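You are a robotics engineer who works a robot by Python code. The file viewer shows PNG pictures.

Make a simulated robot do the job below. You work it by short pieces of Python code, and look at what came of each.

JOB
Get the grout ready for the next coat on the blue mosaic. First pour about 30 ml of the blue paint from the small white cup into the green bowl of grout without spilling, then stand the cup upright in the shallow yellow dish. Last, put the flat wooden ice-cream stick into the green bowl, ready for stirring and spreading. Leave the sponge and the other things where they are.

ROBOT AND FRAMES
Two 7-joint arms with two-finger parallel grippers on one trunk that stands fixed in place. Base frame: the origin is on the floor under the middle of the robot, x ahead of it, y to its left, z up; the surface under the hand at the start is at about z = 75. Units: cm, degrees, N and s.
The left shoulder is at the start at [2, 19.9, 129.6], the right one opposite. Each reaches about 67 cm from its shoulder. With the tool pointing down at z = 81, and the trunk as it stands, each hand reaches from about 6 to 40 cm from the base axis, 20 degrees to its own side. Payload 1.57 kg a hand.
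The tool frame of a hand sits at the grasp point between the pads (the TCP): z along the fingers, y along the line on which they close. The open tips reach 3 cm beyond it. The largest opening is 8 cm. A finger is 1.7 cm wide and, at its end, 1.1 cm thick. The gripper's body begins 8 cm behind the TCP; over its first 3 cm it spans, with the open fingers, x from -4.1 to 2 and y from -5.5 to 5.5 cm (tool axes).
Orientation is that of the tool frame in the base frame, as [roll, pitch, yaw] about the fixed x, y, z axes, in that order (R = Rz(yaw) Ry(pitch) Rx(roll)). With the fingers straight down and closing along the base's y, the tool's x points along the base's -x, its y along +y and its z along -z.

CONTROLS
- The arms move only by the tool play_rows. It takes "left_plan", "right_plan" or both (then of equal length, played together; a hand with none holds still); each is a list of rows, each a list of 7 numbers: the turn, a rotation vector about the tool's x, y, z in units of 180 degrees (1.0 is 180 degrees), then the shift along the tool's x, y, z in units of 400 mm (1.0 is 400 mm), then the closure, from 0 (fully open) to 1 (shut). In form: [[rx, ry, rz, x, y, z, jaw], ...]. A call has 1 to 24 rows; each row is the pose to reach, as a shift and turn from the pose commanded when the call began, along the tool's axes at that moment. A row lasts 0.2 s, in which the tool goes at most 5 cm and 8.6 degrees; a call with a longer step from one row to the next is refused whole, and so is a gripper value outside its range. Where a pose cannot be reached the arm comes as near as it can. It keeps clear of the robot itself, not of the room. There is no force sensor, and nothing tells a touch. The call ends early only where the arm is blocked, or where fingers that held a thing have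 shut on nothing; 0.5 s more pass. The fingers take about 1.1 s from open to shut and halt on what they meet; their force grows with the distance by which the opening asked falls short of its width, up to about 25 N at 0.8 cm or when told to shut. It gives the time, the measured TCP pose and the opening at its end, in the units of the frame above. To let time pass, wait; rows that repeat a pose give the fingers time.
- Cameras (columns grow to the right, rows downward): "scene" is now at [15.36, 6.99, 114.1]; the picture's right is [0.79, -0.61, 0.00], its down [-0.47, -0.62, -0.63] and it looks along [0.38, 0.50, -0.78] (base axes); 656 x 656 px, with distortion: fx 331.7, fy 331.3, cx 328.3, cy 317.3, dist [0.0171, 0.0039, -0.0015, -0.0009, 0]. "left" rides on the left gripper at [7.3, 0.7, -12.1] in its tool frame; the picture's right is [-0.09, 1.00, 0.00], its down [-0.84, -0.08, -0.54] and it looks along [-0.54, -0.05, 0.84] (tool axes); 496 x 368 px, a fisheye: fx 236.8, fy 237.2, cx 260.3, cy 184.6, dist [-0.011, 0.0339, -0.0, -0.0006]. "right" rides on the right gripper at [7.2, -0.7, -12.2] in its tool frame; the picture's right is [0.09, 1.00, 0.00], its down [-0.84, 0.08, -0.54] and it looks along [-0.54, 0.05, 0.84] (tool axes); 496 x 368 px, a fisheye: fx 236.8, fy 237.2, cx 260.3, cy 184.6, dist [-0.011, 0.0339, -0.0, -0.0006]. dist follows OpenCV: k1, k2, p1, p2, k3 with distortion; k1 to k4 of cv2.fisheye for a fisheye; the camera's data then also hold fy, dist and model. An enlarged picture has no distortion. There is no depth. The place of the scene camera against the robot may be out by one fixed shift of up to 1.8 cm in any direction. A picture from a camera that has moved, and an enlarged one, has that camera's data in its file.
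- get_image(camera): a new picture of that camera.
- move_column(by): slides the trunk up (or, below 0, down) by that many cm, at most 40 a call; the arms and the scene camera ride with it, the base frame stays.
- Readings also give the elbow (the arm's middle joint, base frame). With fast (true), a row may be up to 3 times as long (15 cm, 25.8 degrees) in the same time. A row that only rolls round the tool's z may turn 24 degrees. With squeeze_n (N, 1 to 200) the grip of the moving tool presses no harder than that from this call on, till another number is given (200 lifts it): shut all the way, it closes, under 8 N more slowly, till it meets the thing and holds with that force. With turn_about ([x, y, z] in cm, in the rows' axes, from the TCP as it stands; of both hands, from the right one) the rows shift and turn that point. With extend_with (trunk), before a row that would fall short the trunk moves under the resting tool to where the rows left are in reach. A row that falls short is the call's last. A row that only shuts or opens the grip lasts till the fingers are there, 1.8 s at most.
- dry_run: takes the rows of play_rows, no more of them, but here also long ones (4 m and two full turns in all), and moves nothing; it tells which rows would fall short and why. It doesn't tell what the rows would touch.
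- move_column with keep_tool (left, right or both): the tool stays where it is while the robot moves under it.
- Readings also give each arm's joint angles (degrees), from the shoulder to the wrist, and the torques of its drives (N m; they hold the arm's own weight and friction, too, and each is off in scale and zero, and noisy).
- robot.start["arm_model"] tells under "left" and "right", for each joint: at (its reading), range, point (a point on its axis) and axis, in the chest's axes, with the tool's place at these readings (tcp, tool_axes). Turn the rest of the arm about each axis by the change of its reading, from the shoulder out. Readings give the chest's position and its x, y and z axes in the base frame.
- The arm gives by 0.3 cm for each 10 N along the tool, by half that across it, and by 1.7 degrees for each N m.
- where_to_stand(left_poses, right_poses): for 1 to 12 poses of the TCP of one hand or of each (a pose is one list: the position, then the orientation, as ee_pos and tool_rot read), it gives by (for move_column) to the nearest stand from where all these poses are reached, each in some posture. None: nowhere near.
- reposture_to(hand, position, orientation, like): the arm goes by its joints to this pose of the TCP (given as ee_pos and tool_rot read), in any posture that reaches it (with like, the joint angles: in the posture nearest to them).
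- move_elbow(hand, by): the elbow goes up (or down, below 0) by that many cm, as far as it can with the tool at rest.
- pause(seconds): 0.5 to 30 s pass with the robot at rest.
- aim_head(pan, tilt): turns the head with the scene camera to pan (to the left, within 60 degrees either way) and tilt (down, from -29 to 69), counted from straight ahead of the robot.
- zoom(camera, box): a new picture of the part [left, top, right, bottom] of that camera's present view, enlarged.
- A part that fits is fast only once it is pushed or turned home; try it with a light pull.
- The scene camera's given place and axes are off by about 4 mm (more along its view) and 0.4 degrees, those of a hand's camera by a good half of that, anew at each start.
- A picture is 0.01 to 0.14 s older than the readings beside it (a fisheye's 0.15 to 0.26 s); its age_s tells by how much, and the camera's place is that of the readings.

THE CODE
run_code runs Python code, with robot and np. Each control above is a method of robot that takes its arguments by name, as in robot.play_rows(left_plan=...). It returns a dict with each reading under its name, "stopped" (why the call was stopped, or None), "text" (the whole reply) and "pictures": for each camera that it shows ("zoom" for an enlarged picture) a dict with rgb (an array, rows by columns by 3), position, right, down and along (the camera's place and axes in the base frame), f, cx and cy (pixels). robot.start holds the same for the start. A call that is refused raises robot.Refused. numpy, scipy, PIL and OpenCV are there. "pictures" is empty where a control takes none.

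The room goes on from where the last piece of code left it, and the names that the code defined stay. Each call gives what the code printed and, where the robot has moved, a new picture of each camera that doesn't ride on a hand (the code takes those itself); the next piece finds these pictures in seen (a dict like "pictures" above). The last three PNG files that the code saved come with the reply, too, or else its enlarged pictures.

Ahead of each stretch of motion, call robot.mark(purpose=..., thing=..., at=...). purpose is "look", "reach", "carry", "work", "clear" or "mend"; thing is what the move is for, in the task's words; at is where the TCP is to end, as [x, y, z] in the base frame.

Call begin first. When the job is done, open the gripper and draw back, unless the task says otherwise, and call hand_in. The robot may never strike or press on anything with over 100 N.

Request:
begin()

```text
The code runs in /workdir/runs/start0.
t: 0.0
left_ee_pos: [22.98, 32.48, 112.09]
left_tool_rot: [179.9, 0.0, 179.9]
left_gripper_width: 8.02
left_joint angles: [22.8, 94.7, -16.0, 129.0, -82.4, 92.7, -142.4]
left_joint torques: [4.15, 5.31, 2.83, -0.12, -0.12, 0.03, -0.09]
left_elbow: [3.71, 43.8, 131.74]
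right_ee_pos: [29.33, 3.13, 108.25]
right_tool_rot: [-179.9, 0.1, -180.0]
right_gripper_width: 8.01
right_joint angles: [84.0, 3.7, -84.3, 92.1, -95.8, 95.5, -92.2]
right_joint torques: [6.3, -1.26, 4.08, 0.26, 0.11, -0.02, 0.07]
right_elbow: [25.96, -18.72, 127.65]
trunk travel left (down, up): [-67.1, 56.9]
chest position: [-0.01, 0.03, 129.63]
chest axes: [[1.0, 0.0004, 0.0], [-0.0004, 1.0, 0.0], [0.0, 0.0, 1.0]]
head pan, tilt: [52.4, 51.0]
at 0 s; pictures: scene
```

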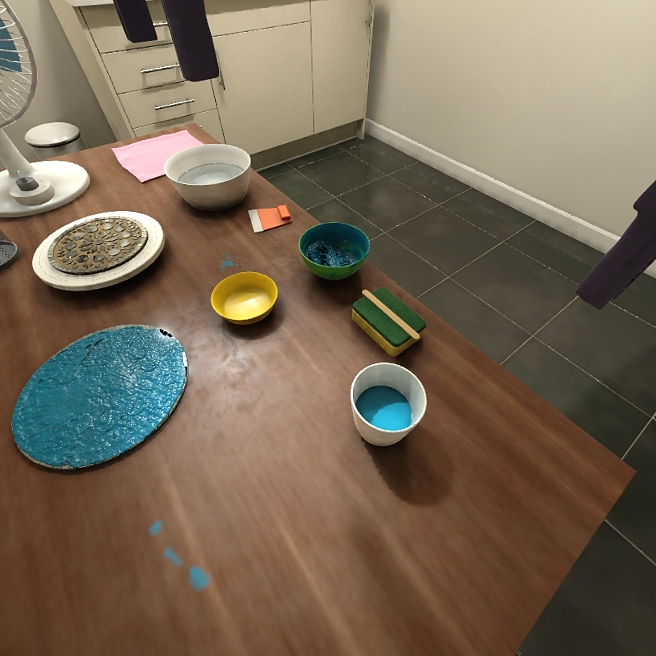

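```python
import json
from PIL import Image
s=robot.start
print(s.keys())
print(s['arm_model'])
p=s['pictures']['scene']
print({k:v for k,v in p.items() if k!='rgb'})
L=robot.get_image(camera='left'); R=robot.get_image(camera='right')
print(L['text'])
for n,r in (('left',L),('right',R)):
    q=r['pictures'][n]; print({k:v for k,v in q.items() if k!='rgb'})
    Image.fromarray(q['rgb']).resize((992,736),Image.LANCZOS).save(n+'0.png')
z=robot.zoom(camera='scene',box=[280,200,450,460])
q=z['pictures']['zoom'];print({k:v for k,v in q.items() if k!='rgb'}, q['rgb'].shape)
Image.fromarray(q['rgb']).save('z0.png')
```

```text
dict_keys(['stopped', 'text', 't', 'left_ee_pos', 'left_tool_rot', 'left_gripper_width', 'left_joint angles', 'left_joint torques', 'left_elbow', 'right_ee_pos', 'right_tool_rot', 'right_gripper_width', 'right_joint angles', 'right_joint torques', 'right_elbow', 'trunk travel left (down, up)', 'chest position', 'chest axes', 'head pan, tilt', 'pictures', 'arm_model'])
{'left': {'at': [22.81, 94.67, -15.97, 129.01, -82.38, 92.66, -142.44], 'range': [[-66.0, 170.0], [-23.0, 147.0], [-147.0, 147.0], [2.0, 144.0], [-164.0, 164.0], [-115.0, 115.0], [-172.0, 172.0]], 'point': [[2.0, 13.78, 0.0], [2.0, 19.89, 0.0], [1.77, 27.05, 0.54], [3.85, 43.79, 2.11], [11.01, 41.55, 2.79], [22.88, 32.39, 3.48], [22.89, 32.4, -2.02]], 'axis': [[0.0, -1.0, 0.0], [0.9218, 0.0, 0.3877], [0.0316, -0.9967, -0.075], [0.118, 0.0783, -0.9899], [-0.7911, 0.61, -0.046], [0.6106, 0.7919, 0.0014], [-0.0005, -0.0013, 1.0]], 'slides': [False, False, False, False, False, False, False], 'tcp': [22.9, 32.42, -17.52], 'tool_axes': [[-1.0, 0.0013, -0.0005], [0.0013, 1.0, 0.0013], [0.0005, 0.0013, -1.0]]}, 'right': {'at': [84.04, 3.67, -84.32, 92.09, -95.76, 95.49, -92.15], 'range': [[-66.0, 170.0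], [-23.0, 147.0], [-147.0, 147.0], [2.0, 144.0], [-164.0, 164.0], [-115.0, 115.0], [-172.0, 172.0]], 'point': [[2.0, -13.78, 0.0], [2.0, -19.89, 0.0], [9.12, -20.35, -0.74], [25.93, -18.82, -2.24], [28.8, -11.87, -1.83], [29.36, 3.07, -0.39], [29.36, 3.07, -5.89]], 'axis': [[0.0, -1.0, 0.0], [-0.1039, 0.0, -0.9946], [0.9926, -0.0639, -0.1037], [0.0971, -0.0988, 0.9904], [0.0372, 0.9947, 0.0956], [-0.9993, 0.0374, 0.0004], [-0.0004, -0.0001, -1.0]], 'slides': [False, False, False, False, False, False, False], 'tcp': [29.35, 3.07, -21.39], 'tool_axes': [[-1.0, -0.0002, 0.0004], [-0.0002, 1.0, -0.0001], [-0.0004, -0.0001, -1.0]]}}
{'position': array([ 15.36,   6.99, 114.1 ]), 'right': array([ 0.7925, -0.6098,  0.    ]), 'down': array([-0.4737, -0.6157, -0.6297]), 'along': array([ 0.384 ,  0.4991, -0.7768]), 'f': 331.7, 'cx': 328.3, 'cy': 317.3, 'fy': 331.3, 'dist': array([ 0.0171,  0.0039, -0.0015, -0.0009,  0.    ]), 'model': 'radial', 'age_s': 0.044}
taken
{'position': array([ 15.56,  33.21, 124.34]), 'right': array([0.0922, 0.9958, 0.004 ]), 'down': array([ 0.8363, -0.0796,  0.5425]), 'along': array([ 0.5406, -0.0467, -0.8401]), 'f': 236.8, 'cx': 260.3, 'cy': 184.6, 'fy': 237.2, 'dist': array([-0.011 ,  0.0339, -0.    , -0.0006]), 'model': 'fisheye', 'age_s': 0.246}
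{'position': array([ 22.15,   2.43, 120.42]), 'right': array([-0.0923,  0.9957, -0.0025]), 'down': array([0.8356, 0.0789, 0.5436]), 'along': array([ 0.5415,  0.0482, -0.8393]), 'f': 236.8, 'cx': 260.3, 'cy': 184.6, 'fy': 237.2, 'dist': array([-0.011 ,  0.0339, -0.    , -0.0006]), 'model': 'fisheye', 'age_s': 0.188}
{'position': array([ 15.36,   6.99, 114.1 ]), 'right': array([ 0.7925, -0.6098,  0.    ]), 'down': array([-0.4737, -0.6157, -0.6297]), 'along': array([ 0.384 ,  0.4991, -0.7768]), 'f': 838.0, 'cx': 235.4, 'cy': 295.5, 'age_s': 0.044} (656, 656, 3)
at 0 s; pictures: left0.png, right0.png, z0.png
```

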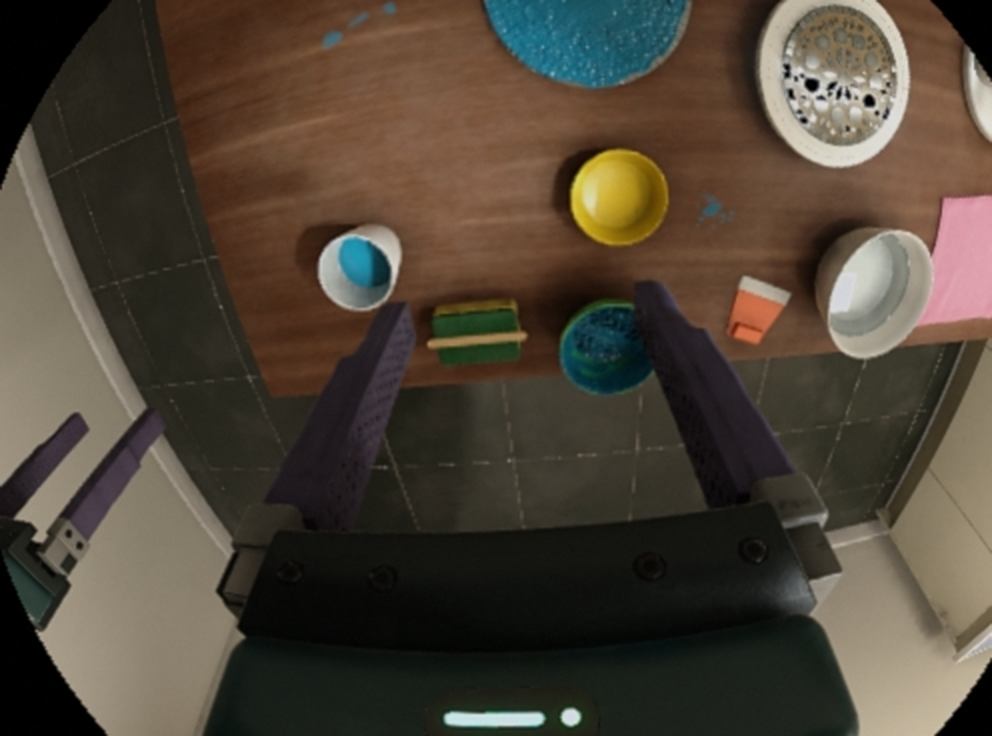

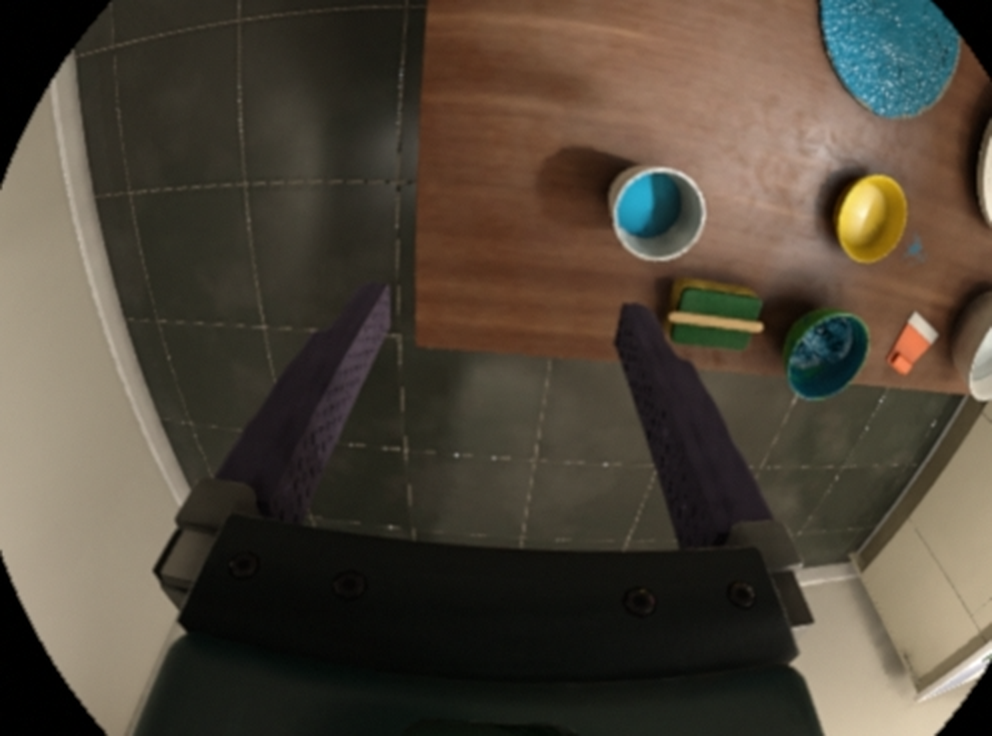

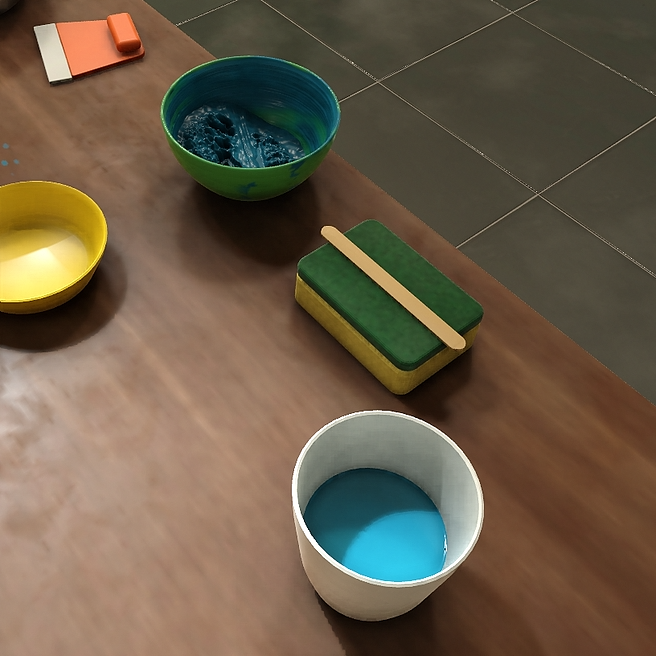

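```python
import cv2
from scipy.spatial.transform import Rotation as Rot
from scipy.optimize import least_squares
def basis(p): return np.array([p['right'],p['down'],p['along']],float)
def proj(p,P):
    P=np.atleast_2d(np.array(P,float)); c=(P-p['position'])@basis(p).T
    fx=p['f']; fy=p.get('fy',fx); m=p.get('model')
    x=c[:,0]/c[:,2]; y=c[:,1]/c[:,2]
    if m=='fisheye':
        r=np.hypot(c[:,0],c[:,1]); th=np.arctan2(r,c[:,2]); k=p['dist']
        td=th*(1+k[0]*th**2+k[1]*th**4+k[2]*th**6+k[3]*th**8)
        x=td*c[:,0]/np.maximum(r,1e-9); y=td*c[:,1]/np.maximum(r,1e-9)
    elif m=='radial':
        k1,k2,p1,p2,k3=p['dist']; r2=x*x+y*y; g=1+k1*r2+k2*r2*r2+k3*r2**3
        x,y=x*g+2*p1*x*y+p2*(r2+2*x*x), y*g+p1*(r2+2*y*y)+2*p2*x*y
    return np.c_[fx*x+p['cx'],fy*y+p['cy']]
def rays(p,uv):
    uv=np.atleast_2d(np.array(uv,float)); fx=p['f']; fy=p.get('fy',fx); m=p.get('model')
    K=np.array([[fx,0,p['cx']],[0,fy,p['cy']],[0,0,1.]])
    if m=='fisheye': n=cv2.fisheye.undistortPoints(uv[:,None,:].copy(),K,np.array(p['dist'],float))[:,0]
    elif m=='radial': n=cv2.undistortPoints(uv[:,None,:].copy(),K,np.array(p['dist'],float))[:,0]
    else: n=(uv-[p['cx'],p['cy']])/[fx,fy]
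    d=np.c_[n,np.ones(len(n))]@basis(p); return d/np.linalg.norm(d,axis=1,keepdims=True)
def onz(p,uv,z):
    d=rays(p,uv); return p['position']+d*((z-p['position'][2])/d[:,2:3])
def tri(obs):
    A=np.zeros((3,3));b=np.zeros(3)
    for p,uv in obs:
        d=rays(p,uv)[0];M=np.eye(3)-np.outer(d,d);A+=M;b+=M@p['position']
    X=np.linalg.solve(A,b)
    return X,[np.round(proj(p,X)[0]-uv,1) for p,uv in obs]
def zoom(cam,box,name=None):
    q=robot.zoom(camera=cam,box=box)['pictures']['zoom']
    if name: Image.fromarray(q['rgb']).save(name+'.png')
    return q
S0=p; L0=L['pictures']['left']; R0=R['pictures']['right']
zc=zoom('scene',[333,350,443,460],'zc')
zcl=zoom('left',[140,95,220,175],'zcl')
zcr=zoom('right',[288,67,368,147],'zcr')
for q in (zc,zcl,zcr): print({k:v for k,v in q.items() if k!='rgb'}, q['rgb'].shape)
```

```text
{'position': array([ 15.36,   6.99, 114.1 ]), 'right': array([ 0.7925, -0.6098,  0.    ]), 'down': array([-0.4737, -0.6157, -0.6297]), 'along': array([ 0.384 ,  0.4991, -0.7768]), 'f': 1980.4, 'cx': -28.1, 'cy': -195.7, 'age_s': 0.044} (656, 656, 3)
{'position': array([ 15.56,  33.21, 124.34]), 'right': array([0.0922, 0.9958, 0.004 ]), 'down': array([ 0.8363, -0.0796,  0.5425]), 'along': array([ 0.5406, -0.0467, -0.8401]), 'f': 1192.2, 'cx': 701.0, 'cy': 532.9, 'age_s': 0.246} (496, 496, 3)
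{'position': array([ 22.15,   2.43, 120.42]), 'right': array([-0.0923,  0.9957, -0.0025]), 'down': array([0.8356, 0.0789, 0.5436]), 'along': array([ 0.5415,  0.0482, -0.8393]), 'f': 1168.1, 'cx': -135.2, 'cy': 683.7, 'age_s': 0.188} (496, 496, 3)
at 0 s; pictures: zc.png, zcl.png, zcr.png
```

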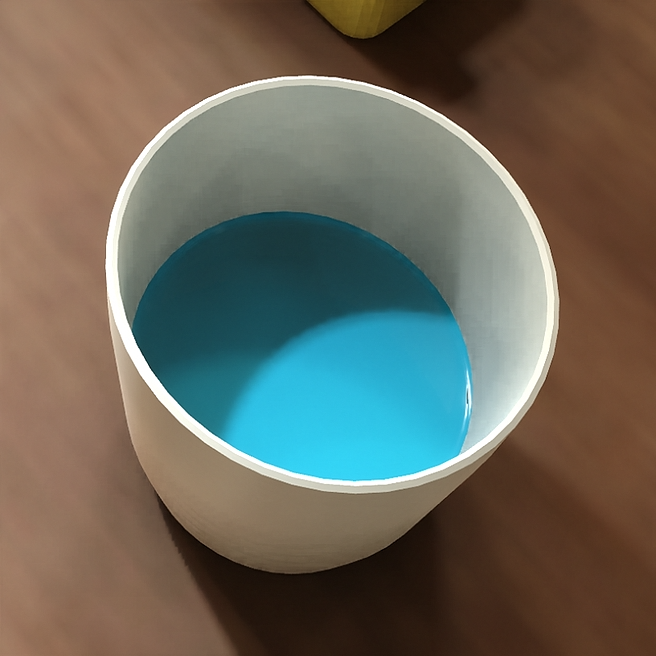

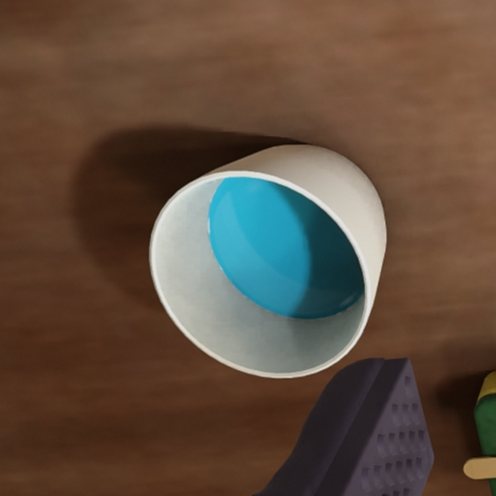

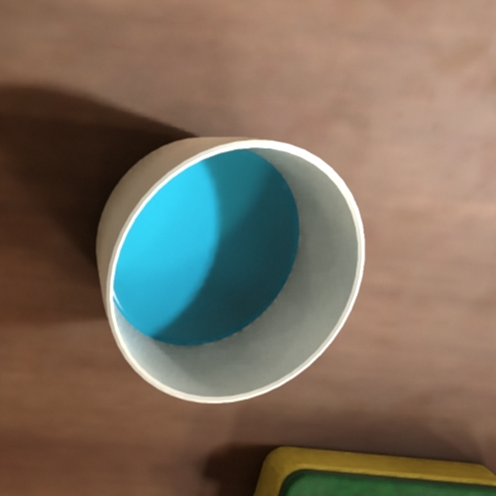

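```python
from scipy.ndimage import map_coordinates, gaussian_filter
def circ(c,r,n=180):
    t=np.linspace(0,2*np.pi,n,endpoint=False); return np.c_[c[0]+r*np.cos(t),c[1]+r*np.sin(t),np.full(n,c[2])]
def fitc(obs,x0,fixz=None):
    def res(x):
        z=x[2] if fixz is None else fixz
        return np.concatenate([np.hypot(*(onz(p,uv,z)[:,:2]-x[:2]).T)-x[3] for p,uv in obs])
    r=least_squares(res,x0,loss='soft_l1',f_scale=0.05); x=r.x.copy()
    if fixz is not None: x[2]=fixz
    return x,np.std(r.fun)
def contour(mask,seed=None):
    n,lab,st,ce=cv2.connectedComponentsWithStats(mask.astype(np.uint8))
    i=1+np.argmax(st[1:,4]) if seed is None else lab[seed[1],seed[0]]
    cs,_=cv2.findContours((lab==i).astype(np.uint8),cv2.RETR_EXTERNAL,cv2.CHAIN_APPROX_NONE)
    return max(cs,key=len)[:,0,:].astype(float)
def refine(p,uv,chan,sign,w=6,sig=0.8):
    # uv closed curve; find max gradient along outward normal
    c=uv.mean(0); t=np.roll(uv,-1,0)-np.roll(uv,1,0); n=np.c_[t[:,1],-t[:,0]]; n/=np.linalg.norm(n,axis=1,keepdims=True)
    if np.sum(n*(uv-c))<0:n=-n
    s=np.arange(-w,w+.01,.25); g=gaussian_filter(chan.astype(float),sig)
    pts=uv[:,None,:]+n[:,None,:]*s[None,:,None]
    v=map_coordinates(g,[pts[...,1],pts[...,0]],order=3,mode='nearest'); d=sign*np.gradient(v,axis=1)
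    k=d.argmax(1); return pts[np.arange(len(uv)),k],d.max(1)
def ell(pts,n=120):
    (cx,cy),(a,b),an=cv2.fitEllipse(np.array(pts,np.float32)); t=np.linspace(0,2*np.pi,n,endpoint=False); an=np.radians(an)
    x=a/2*np.cos(t);y=b/2*np.sin(t); return np.c_[cx+x*np.cos(an)-y*np.sin(an),cy+x*np.sin(an)+y*np.cos(an)]
init={'s':(zc,[(305,75),(106,255),(350,493),(559,300),(170,125),(500,440),(480,145),(170,412)]),
 'l':(zcl,[(232,171),(150,255),(280,378),(374,290),(330,212),(190,340)]),
 'r':(zcr,[(258,140),(365,255),(218,403),(106,290),(160,182),(320,355)])}
rim={};liq={}
for k,(q,pts) in init.items():
    im=q['rgb'].astype(float)
    e,d=refine(q,ell(pts),im.mean(2),-1,w=4); rim[k]=e
    m=(im[...,2]-im[...,0])>35
    c=contour(m); 
    dist=np.min(np.linalg.norm(c[:,None]-ell(e,600)[None],axis=2),1)
    liq[k]=c[dist>(22 if k=='s' else 12)]
    print(k,'rim at z83',fitc([(q,e)],[30,15,83,3.5],83), len(liq[k]))
Q={k:v[0] for k,v in init.items()}
for ks in ('slr','lr','sl','sr'):
    print(ks,'rim',fitc([(Q[k],rim[k]) for k in ks],[30,15,83,3.5]),'liq',fitc([(Q[k],liq[k]) for k in ks],[30,15,80,3.]))
# table points
print('corner',tri([(S0,(636,471)),(L0,(136,198.5)),(R0,(207.5,173.5))]))
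print('corner',tri([(L0,(136,198.5)),(R0,(207.5,173.5))]))
print('blob',tri([(S0,(199,577)),(L0,(166,20))]))
print('blob',tri([(S0,(228,263)),(L0,(356,104.5)),(R0,(457.5,124))]))
```

```text
s rim at z83 (array([29.35560362, 15.20623433, 83.        ,  3.8160468 ]), np.float64(0.009057212403758877)) 479
l rim at z83 (array([29.75201136, 16.05485108, 83.        ,  3.9271983 ]), np.float64(0.03114961110220326)) 337
r rim at z83 (array([30.25736028, 14.6451523 , 83.        ,  3.96523908]), np.float64(0.03585333416648902)) 305
slr rim (array([30.36691755, 15.36021801, 81.26750767,  4.0923798 ]), np.float64(0.2052290397719876)) liq (array([30.13488633, 15.39408806, 77.9080165 ,  3.0687587 ]), np.float64(0.31573988901967853))
lr rim (array([30.54302541, 15.27766731, 81.06498172,  4.12880428]), np.float64(0.10099880735762011)) liq (array([30.42966079, 15.21560459, 77.3603825 ,  3.17292706]), np.float64(0.3217962607932132))
sl rim (array([30.08029104, 15.52986261, 81.69368724,  4.02008463]), np.float64(0.10209805381458063)) liq (array([29.87164244, 15.48067338, 77.86579755,  3.22612199]), np.float64(0.22218043979352797))
sr rim (array([31.22856298, 16.19192153, 78.73952792,  4.37613363]), np.float64(0.11544418177366866)) liq (array([31.35083936, 16.32652157, 74.00055514,  3.59832874]), np.float64(0.12581548250067018))
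corner (array([50.61758355, -7.07641834, 72.40154118]), [array([9.7, 4. ]), array([0.9, 0.6]), array([ 2.3, -1.8])])
corner (array([51.08109452, -7.75170742, 71.93729798]), [array([0.2, 1.1]), array([-0. , -1.3])])
blob (array([ 6.31833712, 15.03008512, 74.42621536]), [array([-0.3,  0.2]), array([0. , 0.1])])
blob (array([28.90088055, 54.20535624, 73.3874143 ]), [array([0.8, 0.1]), array([0.2, 0.6]), array([ 0.3, -0.8])])
at 0 s; pictures: none, as the robot has not moved
```

```python
Z={}
Z['s_bowl']=zoom('scene',[280,197,390,307]);Z['l_bowl']=zoom('left',[265,132,345,212]);Z['r_bowl']=zoom('right',[373,137,453,217])
Z['s_dish']=zoom('scene',[190,243,300,353]);Z['l_dish']=zoom('left',[275,55,370,150]);Z['r_dish']=zoom('right',[398,70,478,150])
Z['s_sp']=zoom('scene',[334,267,444,377]);Z['l_sp']=zoom('left',[198,126,278,206]);Z['r_sp']=zoom('right',[318,118,398,198])
def strip(keys,name):
    ims=[Z[k]['rgb'] for k in keys]; H=max(i.shape[0] for i in ims)
    Image.fromarray(np.hstack([np.pad(i,((0,H-i.shape[0]),(0,700-i.shape[1] if j==0 else 500-i.shape[1]),(0,0))) for j,i in enumerate(ims)])).save(name+'.png')
for o in ('bowl','dish','sp'): strip([c+'_'+o for c in 'slr'],o)
```

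```text
at 0 s; pictures: bowl.png, dish.png, sp.png
```

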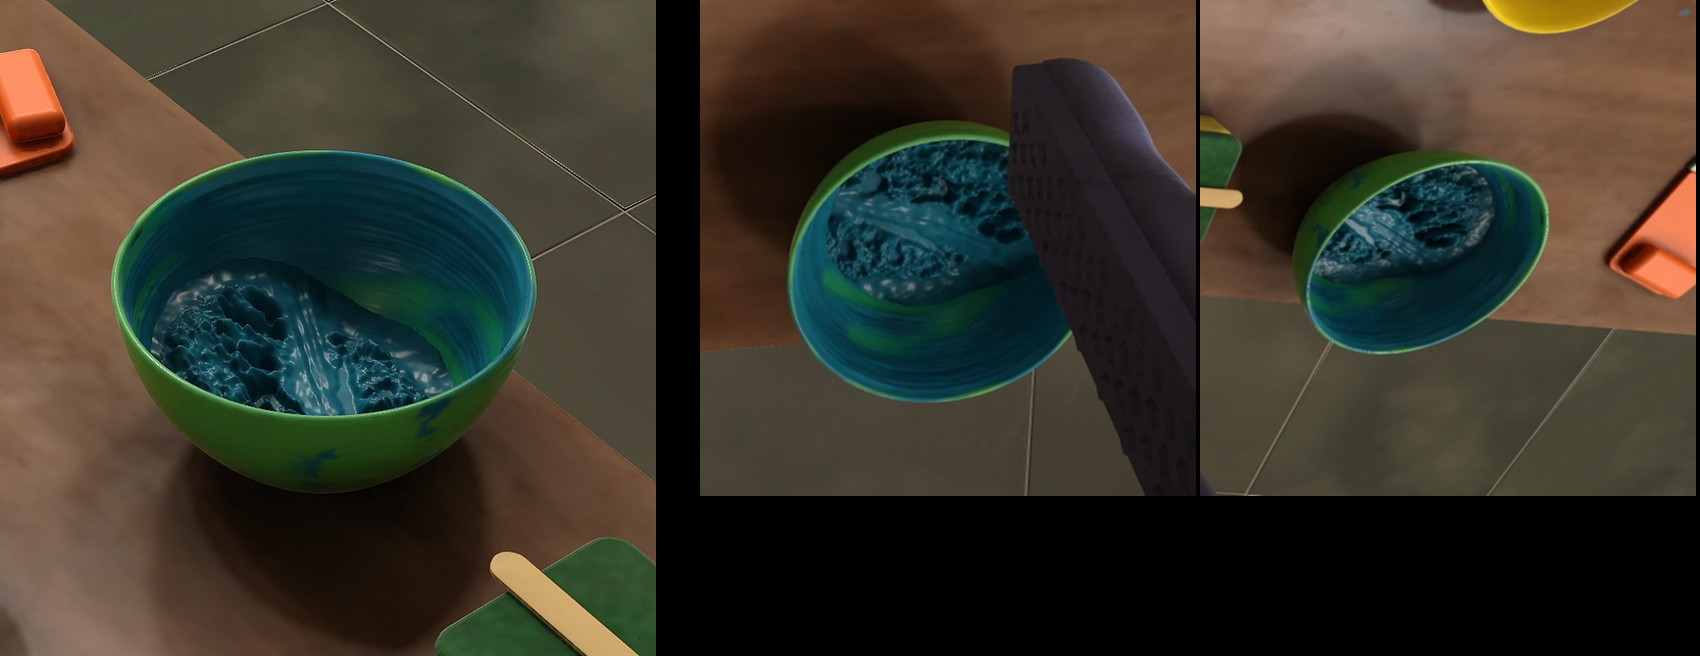

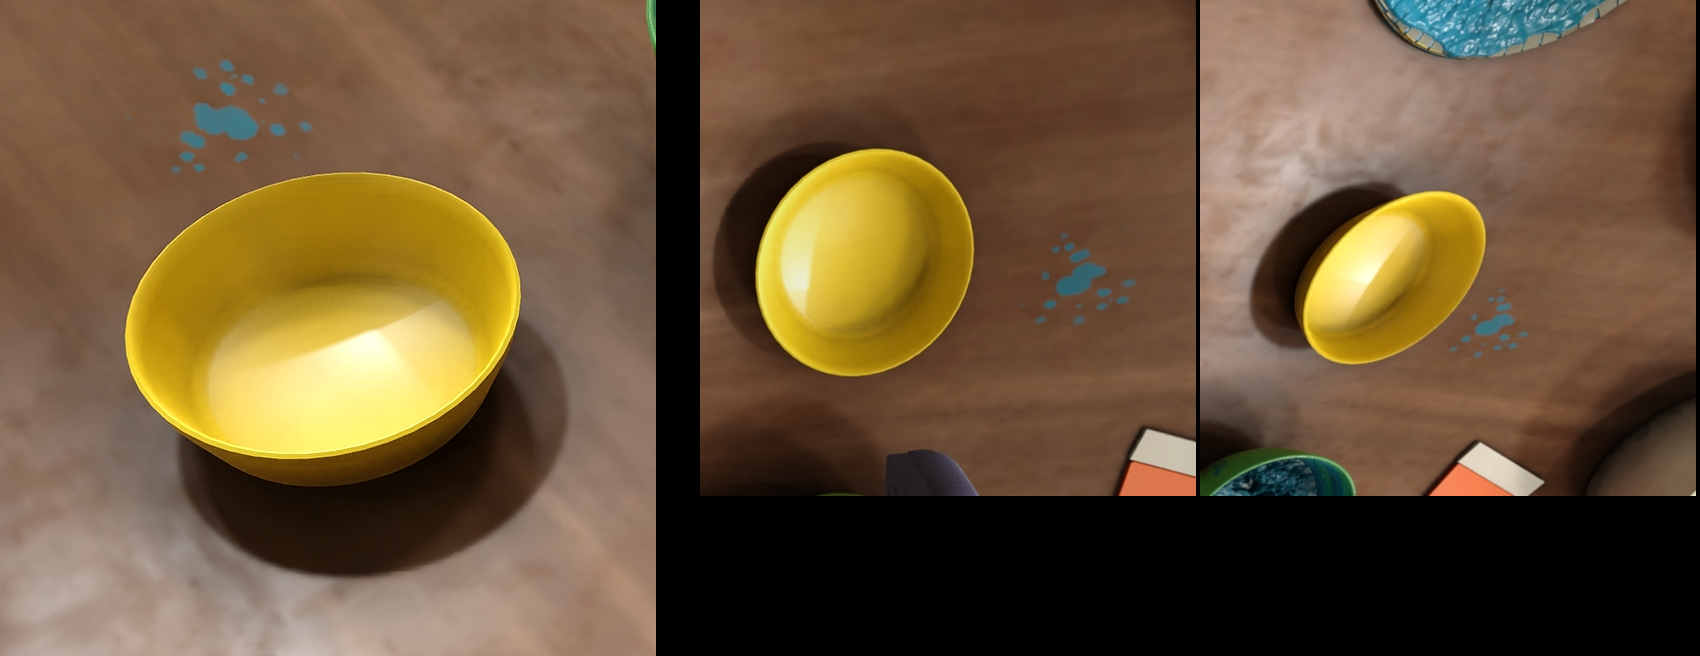

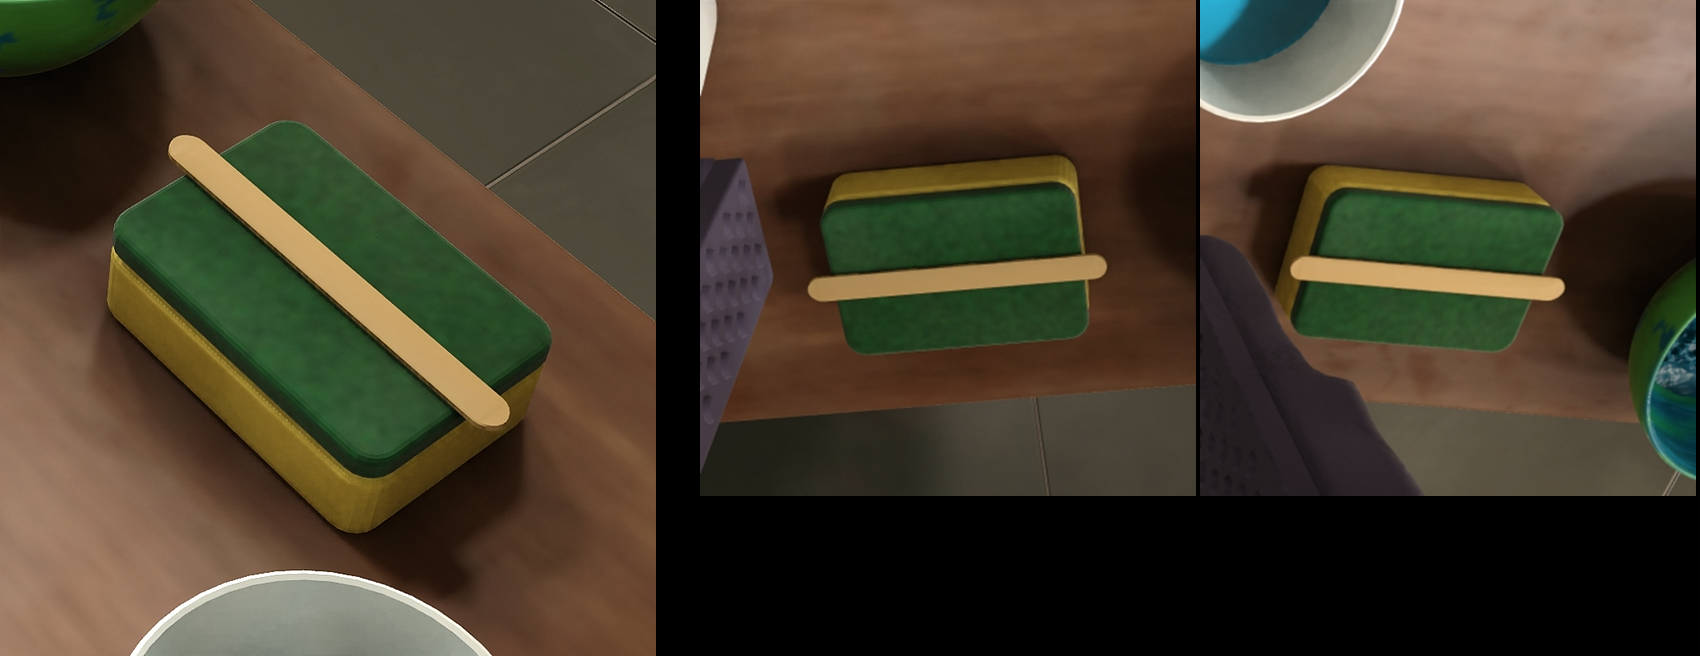

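```python
Z['s_co']=zoom('scene',[546,430,656,540]);Z['l_co']=zoom('left',[96,165,176,245]);Z['r_co']=zoom('right',[170,140,250,240])
Z['s_bl']=zoom('scene',[125,500,235,610]);Z['l_bl']=zoom('left',[140,0,220,80]);Z['r_bl']=zoom('right',[280,0,360,80])
Z['s_fl']=zoom('scene',[360,190,500,330]);Z['l_fl']=zoom('left',[220,170,340,290]);Z['r_fl']=zoom('right',[340,180,460,300])
for o in ('co','bl','fl'): strip([c+'_'+o for c in 'slr'],o)
```

```text
at 0 s; pictures: co.png, bl.png, fl.png
```

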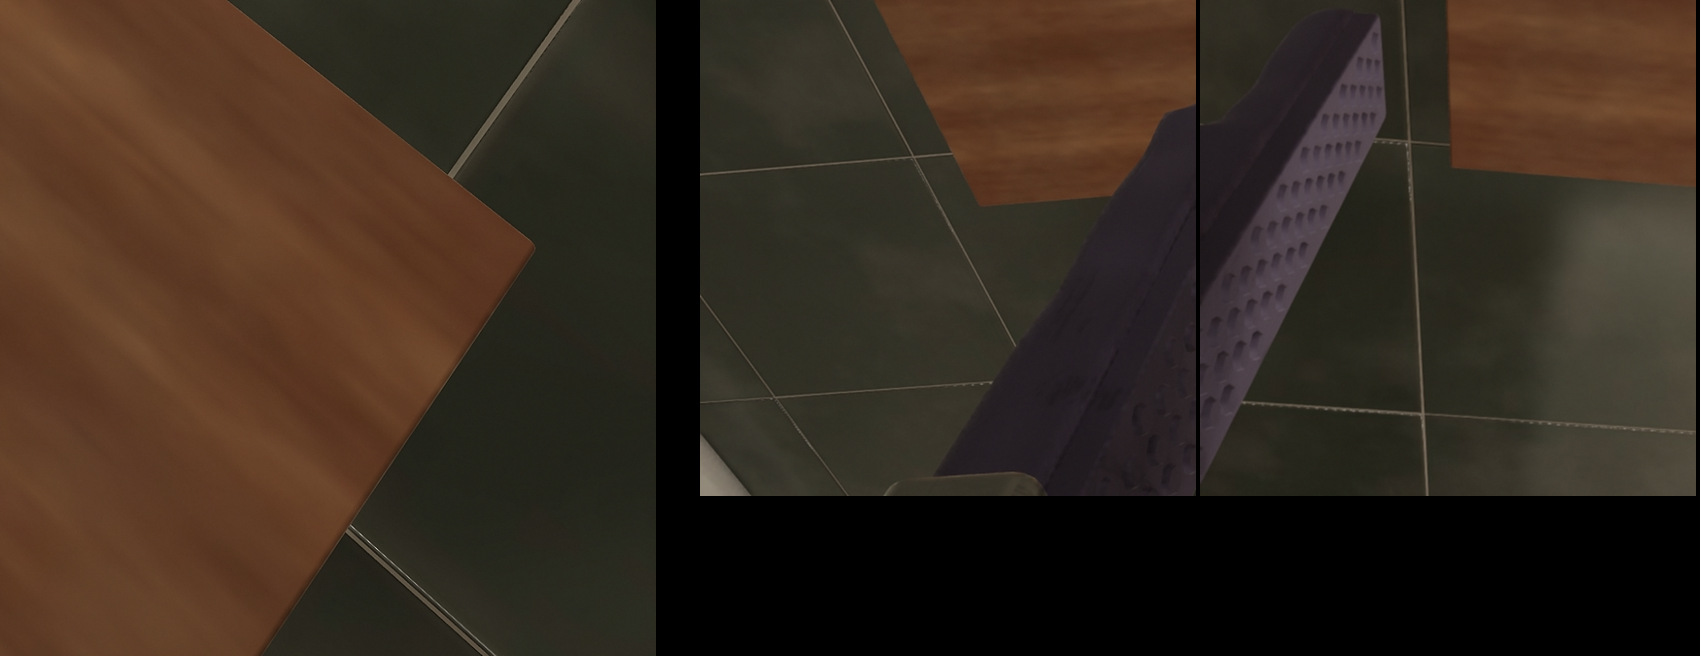

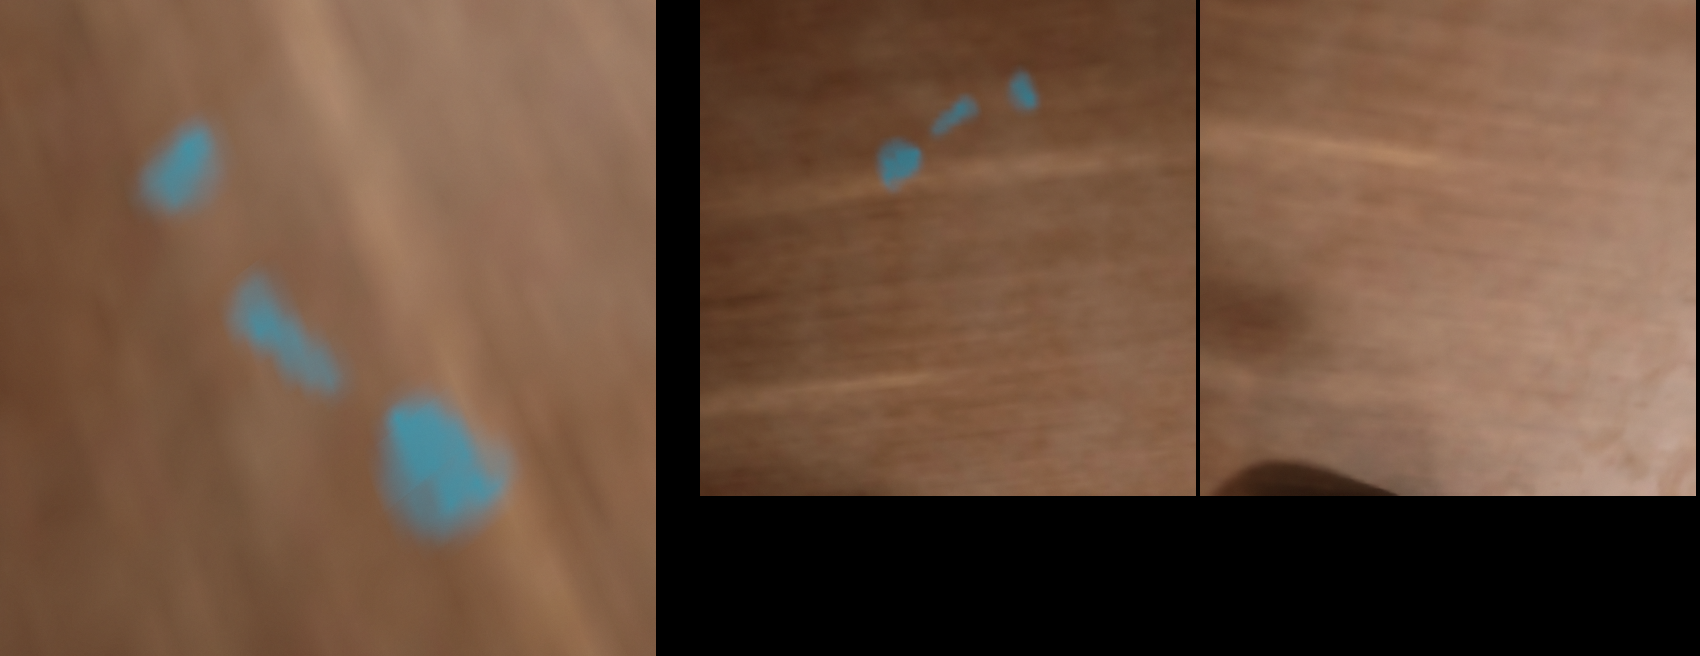

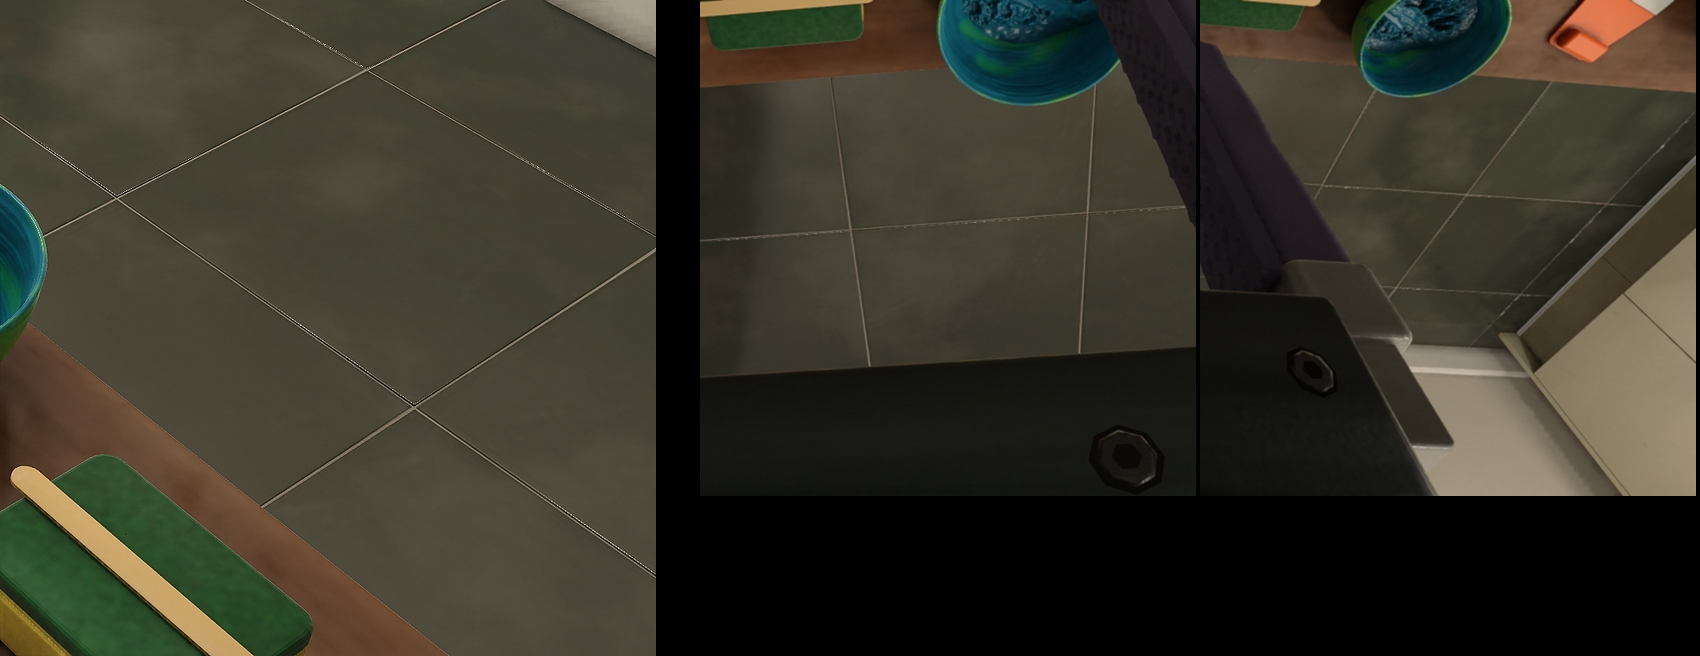

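```python
fl=[('s_fl',[(117,197),(414,406),(368,69)]),('l_fl',[(151,230),(387.5,213)]),('r_fl',[(121,185),(266,195),(409,205)]),('l_co',[(214,157),(75.5,397.5)]),('r_co',[(208.5,142.5),(223,414)])]
for k,uv in fl: print(k,np.round(onz(Z[k],uv,0),1).tolist())
def blobs(q,minA=15):
    im=q['rgb'].astype(float); m=((im[...,2]-im[...,0])>0).astype(np.uint8)
    n,lab,st,ce=cv2.connectedComponentsWithStats(m); return [(np.round(ce[i],1).tolist(),int(st[i,4])) for i in range(1,n) if st[i,4]>minA]
for k in ('s_bl','l_bl','s_dish','l_dish','r_dish'): print(k,blobs(Z[k],8))
def stickmask(q):
    im=q['rgb'].astype(float); return (im[...,0]>165)&(im[...,1]>125)&(im[...,2]>65)&(im[...,2]<140)&(im[...,1]-im[...,2]>38)
SE={}
for k,seed in (('s_sp',(340,280)),('l_sp',(260,278)),('r_sp',(230,278))):
    c=contour(stickmask(Z[k]),seed); P=onz(Z[k],c,77); m=P.mean(0); u=np.linalg.svd(P-m)[2][0]; u*=np.sign(u[1]); v=np.cross([0,0,1],u)
    a=(P-m)@u; b=(P-m)@v; e=np.array([m+u*a.min(),m+u*a.max()]); SE[k]=proj(Z[k],e)
    print(k,np.round(e,2).tolist(),np.round(SE[k],1).tolist(),a.max()-a.min(),2*np.median(abs(b)))
```

```text
s_fl [[134.0, 109.5, 0.0], [134.0, 64.7, 0.0], [178.6, 109.2, 0.0]]
l_fl [[134.8, 20.4, -0.0], [134.7, 65.4, 0.0]]
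r_fl [[136.9, 108.2, 0.0], [136.9, 153.3, 0.0], [136.9, 199.0, -0.0]]
l_co [[89.8, -69.8, 0.0], [134.8, -114.6, 0.0]]
r_co [[91.7, -27.5, 0.0], [137.6, -27.7, 0.0]]
s_bl [([181.5, 168.7], 3696), ([281.9, 336.7], 4503), ([436.8, 466.7], 10987)]
l_bl [([323.3, 91.6], 614), ([254.7, 114.8], 619), ([198.5, 161.6], 1321)]
s_dish [([653.7, 9.2], 74), ([226.2, 65.3], 100), ([199.7, 72.9], 91), ([247.6, 78.8], 74), ([227.3, 88.4], 136), ([280.2, 89.3], 84), ([261.4, 100.4], 13), ([225.2, 121.2], 1601), ([305.3, 126.1], 61), ([277.4, 129.1], 128), ([192.7, 139.3], 268), ([186.7, 156.1], 93), ([241.0, 156.4], 66), ([198.5, 167.1], 50), ([175.2, 169.4], 20)]
l_dish [([369.0, 246.5], 51), ([355.2, 249.0], 25), ([379.1, 255.5], 151), ([379.0, 279.1], 912), ([345.0, 275.5], 34), ([428.3, 282.5], 50), ([403.1, 291.9], 76), ([422.1, 299.7], 58), ([349.8, 303.9], 66), ([401.5, 306.2], 44), ([340.2, 319.4], 28), ([378.8, 319.5], 43), ([253.9, 477.2], 890)]
r_dish [([286.4, 21.7], 8420), ([396.6, 14.0], 27), ([190.6, 27.7], 27), ([300.3, 298.8], 25), ([290.5, 299.0], 10), ([303.2, 306.9], 74), ([273.7, 316.9], 14), ([293.6, 324.4], 465), ([323.1, 333.5], 21), ([304.0, 337.0], 37), ([265.5, 338.5], 38), ([312.2, 345.3], 27), ([297.2, 347.3], 17), ([253.4, 348.7], 9), ([277.5, 353.9], 17), ([89.2, 479.3], 4045), ([18.0, 469.1], 83)]
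s_sp [[41.25, 20.42, 77.0], [41.28, 31.83, 77.0]] [[502.8, 422.8], [175.1, 137.2]] 11.41212801981245 0.9737193379554108
l_sp [[41.61, 20.14, 77.0], [41.61, 31.65, 77.0]] [[108.6, 290.5], [405.1, 265.9]] 11.510427327135027 0.8953570160620119
r_sp [[42.1, 19.98, 77.0], [42.11, 31.65, 77.0]] [[90.9, 266.6], [363.0, 290.3]] 11.66951708686738 0.9743865228475935
at 0 s; pictures: none, as the robot has not moved
```

```python
def corr(p,d):
    q=dict(p); Rm=Rot.from_rotvec(np.radians(d[3:6])).as_matrix(); q['position']=p['position']+d[:3]
    for k in ('right','down','along'): q[k]=Rm@p[k]
    return q
tabpts=[[('s_bl',(181.5,168.7)),('l_bl',(323.3,91.6))],[('s_bl',(436.8,466.7)),('l_bl',(198.5,161.6))],
 [('s_dish',(225.2,121.2)),('l_dish',(379,279.1)),('r_dish',(293.6,324.4))],
 [('s_dish',(192.7,139.3)),('l_dish',(379.1,255.5)),('r_dish',(303.2,306.9))],
 [('s_dish',(277.4,129.1)),('l_dish',(349.8,303.9)),('r_dish',(265.5,338.5))],
 [('s_co',(536,246)),('l_co',(280,206.5)),('r_co',(251,167.5))]]
floor=[('s_fl',(117,197),3,2),('s_fl',(414,406),3,1),('s_fl',(368,69),4,2),('l_fl',(151,230),3,0),('l_fl',(387.5,213),3,1),('r_fl',(121,185),3,2),('r_fl',(266,195),3,3),('r_fl',(409,205),3,4),('l_co',(214,157),2,-2),('l_co',(75.5,397.5),3,-3),('r_co',(208.5,142.5),2,-1),('r_co',(223,414),3,-1)]
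Z['s_cup']=zc;Z['l_cup']=zcl;Z['r_cup']=zcr
def yel(q):
    im=q['rgb'].astype(float); return im[...,1]-im[...,2]
dish={}
dish['s_dish']=np.array([(350,172),(125,335),(521,290),(310,459),(200,218),(460,202),(170,417),(450,412)],float)
e,_=refine(Z['s_dish'],ell(dish['s_dish']),yel(Z['s_dish']),-1,w=4); dish['s_dish']=e
dish['l_dish']=contour(yel(Z['l_dish'])>90,(170,360))[::6]
c=contour(yel(Z['r_dish'])>90,(250,270))[::5]; dish['r_dish']=c[(c[:,0]+c[:,1])>425]
bowl={'s_bowl':np.array([(322,150),(111,285),(537,288),(325,418),(180,186),(470,187)],float),
'l_bowl':np.array([(88,280),(232,403),(372,330),(130,362),(310,385),(250,137)],float),
'r_bowl':np.array([(349,222),(180,354),(106,292),(285,160),(290,308)],float)}
cams='slr'
def unpack(x): return {c:x[6*i:6*i+6] for i,c in enumerate(cams)},x[18],x[19:23],x[23:27],x[27:31],x[31:35],x[35:40]
def res(x,verbose=False,zprior=None):
    D,zt,g,cu,di,bo,st=unpack(x); C=lambda k:corr(Z[k],D[k[0]]); out={}
    out['prior']=np.r_[D['s'][:3]/0.9,D['s'][3:]/0.3,D['l'][:3]/0.17,D['l'][3:]/0.25,D['r'][:3]/0.17,D['r'][3:]/0.35]
    r=[]
    for ob in tabpts:
        P=np.array([onz(C(k),uv,zt)[0,:2] for k,uv in ob]); r+=list(((P-P.mean(0))/0.05).ravel())
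    out['tab']=np.array(r); r=[]
    Rg=Rot.from_euler('z',g[3],degrees=True).as_matrix()[:2,:2]
    for k,uv,i,j in floor: r+=list((onz(C(k),uv,0)[0,:2]-g[:2]-Rg@np.array([i,j])*g[2])/0.3)
    out['floor']=np.array(r)
    for nm,ob,cc,sg in (('cup',{k+'_cup':rim[k] for k in rim},cu,0.1),('dish',dish,di,0.15),('bowl',bowl,bo,0.08)):
        out[nm]=np.concatenate([np.hypot(*(onz(C(k),uv,cc[2])[:,:2]-cc[:2]).T)-cc[3] for k,uv in ob.items()])/sg
    out['st']=np.concatenate([(onz(C(k),uv,st[4])[:,:2].ravel()-st[:4]) for k,uv in SE.items()])/0.06
    if zprior: out['z']=np.array([(zt-zprior)/0.01])
    if verbose: print({k:round(float(np.sum(v**2)),1) for k,v in out.items()})
    return np.concatenate(list(out.values()))
x0=np.r_[np.zeros(18),74,0,20,45,0,30,15,81,4,27,43,77,5,42,43,80,6,41,20,41,31,77]
np.set_printoptions(precision=2,suppress=True,linewidth=160)
for zp in (75,74,None):
    r=least_squares(res,x0,kwargs=dict(zprior=zp)); res(r.x,True); print(unpack(r.x))
print(np.sqrt(np.diag(np.linalg.inv(r.jac.T@r.jac))))
XB=r.x
```

```text
{'prior': 12.5, 'tab': 2.6, 'floor': 9.3, 'cup': 25.0, 'dish': 4.3, 'bowl': 28.4, 'st': 0.9}
({'s': array([-0.08, -0.16,  0.97, -0.22, -0.3 , -0.07]), 'l': array([-0.03, -0.26,  0.14, -0.22, -0.25, -0.12]), 'r': array([ 0.04,  0.26, -0.1 ,  0.35,  0.33,  0.13])}, np.float64(74.99980984563919), array([-0.04, 19.11, 45.35,  0.01]), array([30.13, 15.3 , 82.52,  4.  ]), array([26.54, 41.99, 77.74,  4.98]), array([42.83, 40.56, 80.56,  5.76]), array([41.14, 19.95, 41.15, 31.22, 78.42]))
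{'prior': 10.3, 'tab': 2.9, 'floor': 16.5, 'cup': 26.2, 'dish': 5.1, 'bowl': 30.1, 'st': 0.8}
({'s': array([-0.17, -0.37,  0.68, -0.21, -0.32, -0.05]), 'l': array([-0.09,  0.04,  0.03, -0.25, -0.22, -0.14]), 'r': array([ 0.1 , -0.02, -0.28,  0.36,  0.35,  0.15])}, np.float64(74.00107491993307), array([ 0.07, 19.02, 45.23,  0.01]), array([30.31, 15.25, 81.66,  4.08]), array([26.65, 42.41, 76.8 ,  5.07]), array([43.22, 40.94, 79.68,  5.86]), array([41.51, 19.98, 41.52, 31.45, 77.5 ]))
{'prior': 11.1, 'tab': 2.6, 'floor': 9.9, 'cup': 25.2, 'dish': 4.4, 'bowl': 28.6, 'st': 0.9}
({'s': array([-0.09, -0.19,  0.93, -0.21, -0.3 , -0.06]), 'l': array([-0.04, -0.21,  0.12, -0.22, -0.25, -0.13]), 'r': array([ 0.04,  0.22, -0.12,  0.35,  0.33,  0.13])}, np.float64(74.8488162003729), array([-0.02, 19.09, 45.33,  0.01]), array([30.16, 15.29, 82.39,  4.02]), array([26.56, 42.05, 77.6 ,  5.  ]), array([42.89, 40.61, 80.42,  5.77]), array([41.19, 19.96, 41.2 , 31.26, 78.28]))
[0.13 0.14 0.13 0.07 0.1  0.16 0.13 0.16 0.13 0.07 0.12 0.16 0.13 0.15 0.12 0.06 0.12 0.16 0.28 0.31 0.35 0.11 0.17 0.16 0.13 0.25 0.02 0.17 0.19 0.27 0.03
 0.22 0.2  0.26 0.04 0.2  0.15 0.2  0.17 0.28]
at 0 s; pictures: none, as the robot has not moved
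```

```python
D,zt,_,cup,dsh,bwl,stk=unpack(XB)
C=lambda k:corr(Z[k],D[k[0]])
# liquid: keep only points not hidden by rim
lq={}
for k in 'slr':
    q=C(k+'_cup'); im=q['rgb'].astype(float)
    m=((im[...,2]-im[...,0])/(im.sum(2)+1))>0.12
    c=contour(m); rr=np.hypot(*(onz(q,c,cup[2])[:,:2]-cup[:2]).T); lq[k]=c[rr<cup[3]-0.4]
    print(k,len(lq[k]),fitc([(q,rim[k])],cup,cup[2]))
    cc=fitc([(q,rim[k])],cup,cup[2])[0]
    f=least_squares(lambda x:np.hypot(*(onz(q,lq[k],x[0])[:,:2]-cc[:2]).T)-x[1],[78,3.3],loss='soft_l1',f_scale=.03); print('  liq single',f.x,np.std(f.fun))
print(fitc([(C(k+'_cup'),lq[k]) for k in 'slr'],[30,15,78,3.3]))
q=C('s_cup'); e,_=refine(q,proj(q,circ(cup[:3],cup[3]-0.17,120)),q['rgb'].mean(2),1,w=6); print('inner rim',fitc([(q,e)],cup,cup[2]))
def draw(q,curves,scale=1,col=(255,0,0)):
    im=cv2.resize(np.ascontiguousarray(q['rgb']),None,fx=scale,fy=scale,interpolation=cv2.INTER_CUBIC)
    for P in curves:
        for u in (proj(q,P)+0.5)*scale-0.5:
            if np.all(np.abs(u)<5000): cv2.circle(im,(int(round(u[0])),int(round(u[1]))),1,col,-1)
    return im
g=lambda im:(255*(im/255.)**0.6).astype(np.uint8)
Image.fromarray(g(draw(q,[],2))).save('a.png')
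Image.fromarray(np.hstack([draw(C('l_cup'),[],3)[350:1200,400:1250],draw(C('r_cup'),[],3)[380:1230,260:1110]])).save('b.png')
```

```text
s 544 (array([30.16, 15.29, 82.39,  4.01]), np.float64(0.00901400113944307))
  liq single [78.23  3.31] 0.02601145438118857
l 229 (array([30.15, 15.29, 82.39,  4.02]), np.float64(0.030401328363575935))
  liq single [78.34  3.28] 0.022681438498741616
r 304 (array([30.16, 15.29, 82.39,  4.02]), np.float64(0.033663371823348893))
  liq single [78.07  3.34] 0.022165021163111268
(array([30.16, 15.26, 78.25,  3.31]), np.float64(0.02517265896517756))
inner rim (array([30.16, 15.29, 82.39,  3.8 ]), np.float64(0.012913738958438633))
at 0 s; pictures: a.png, b.png
```

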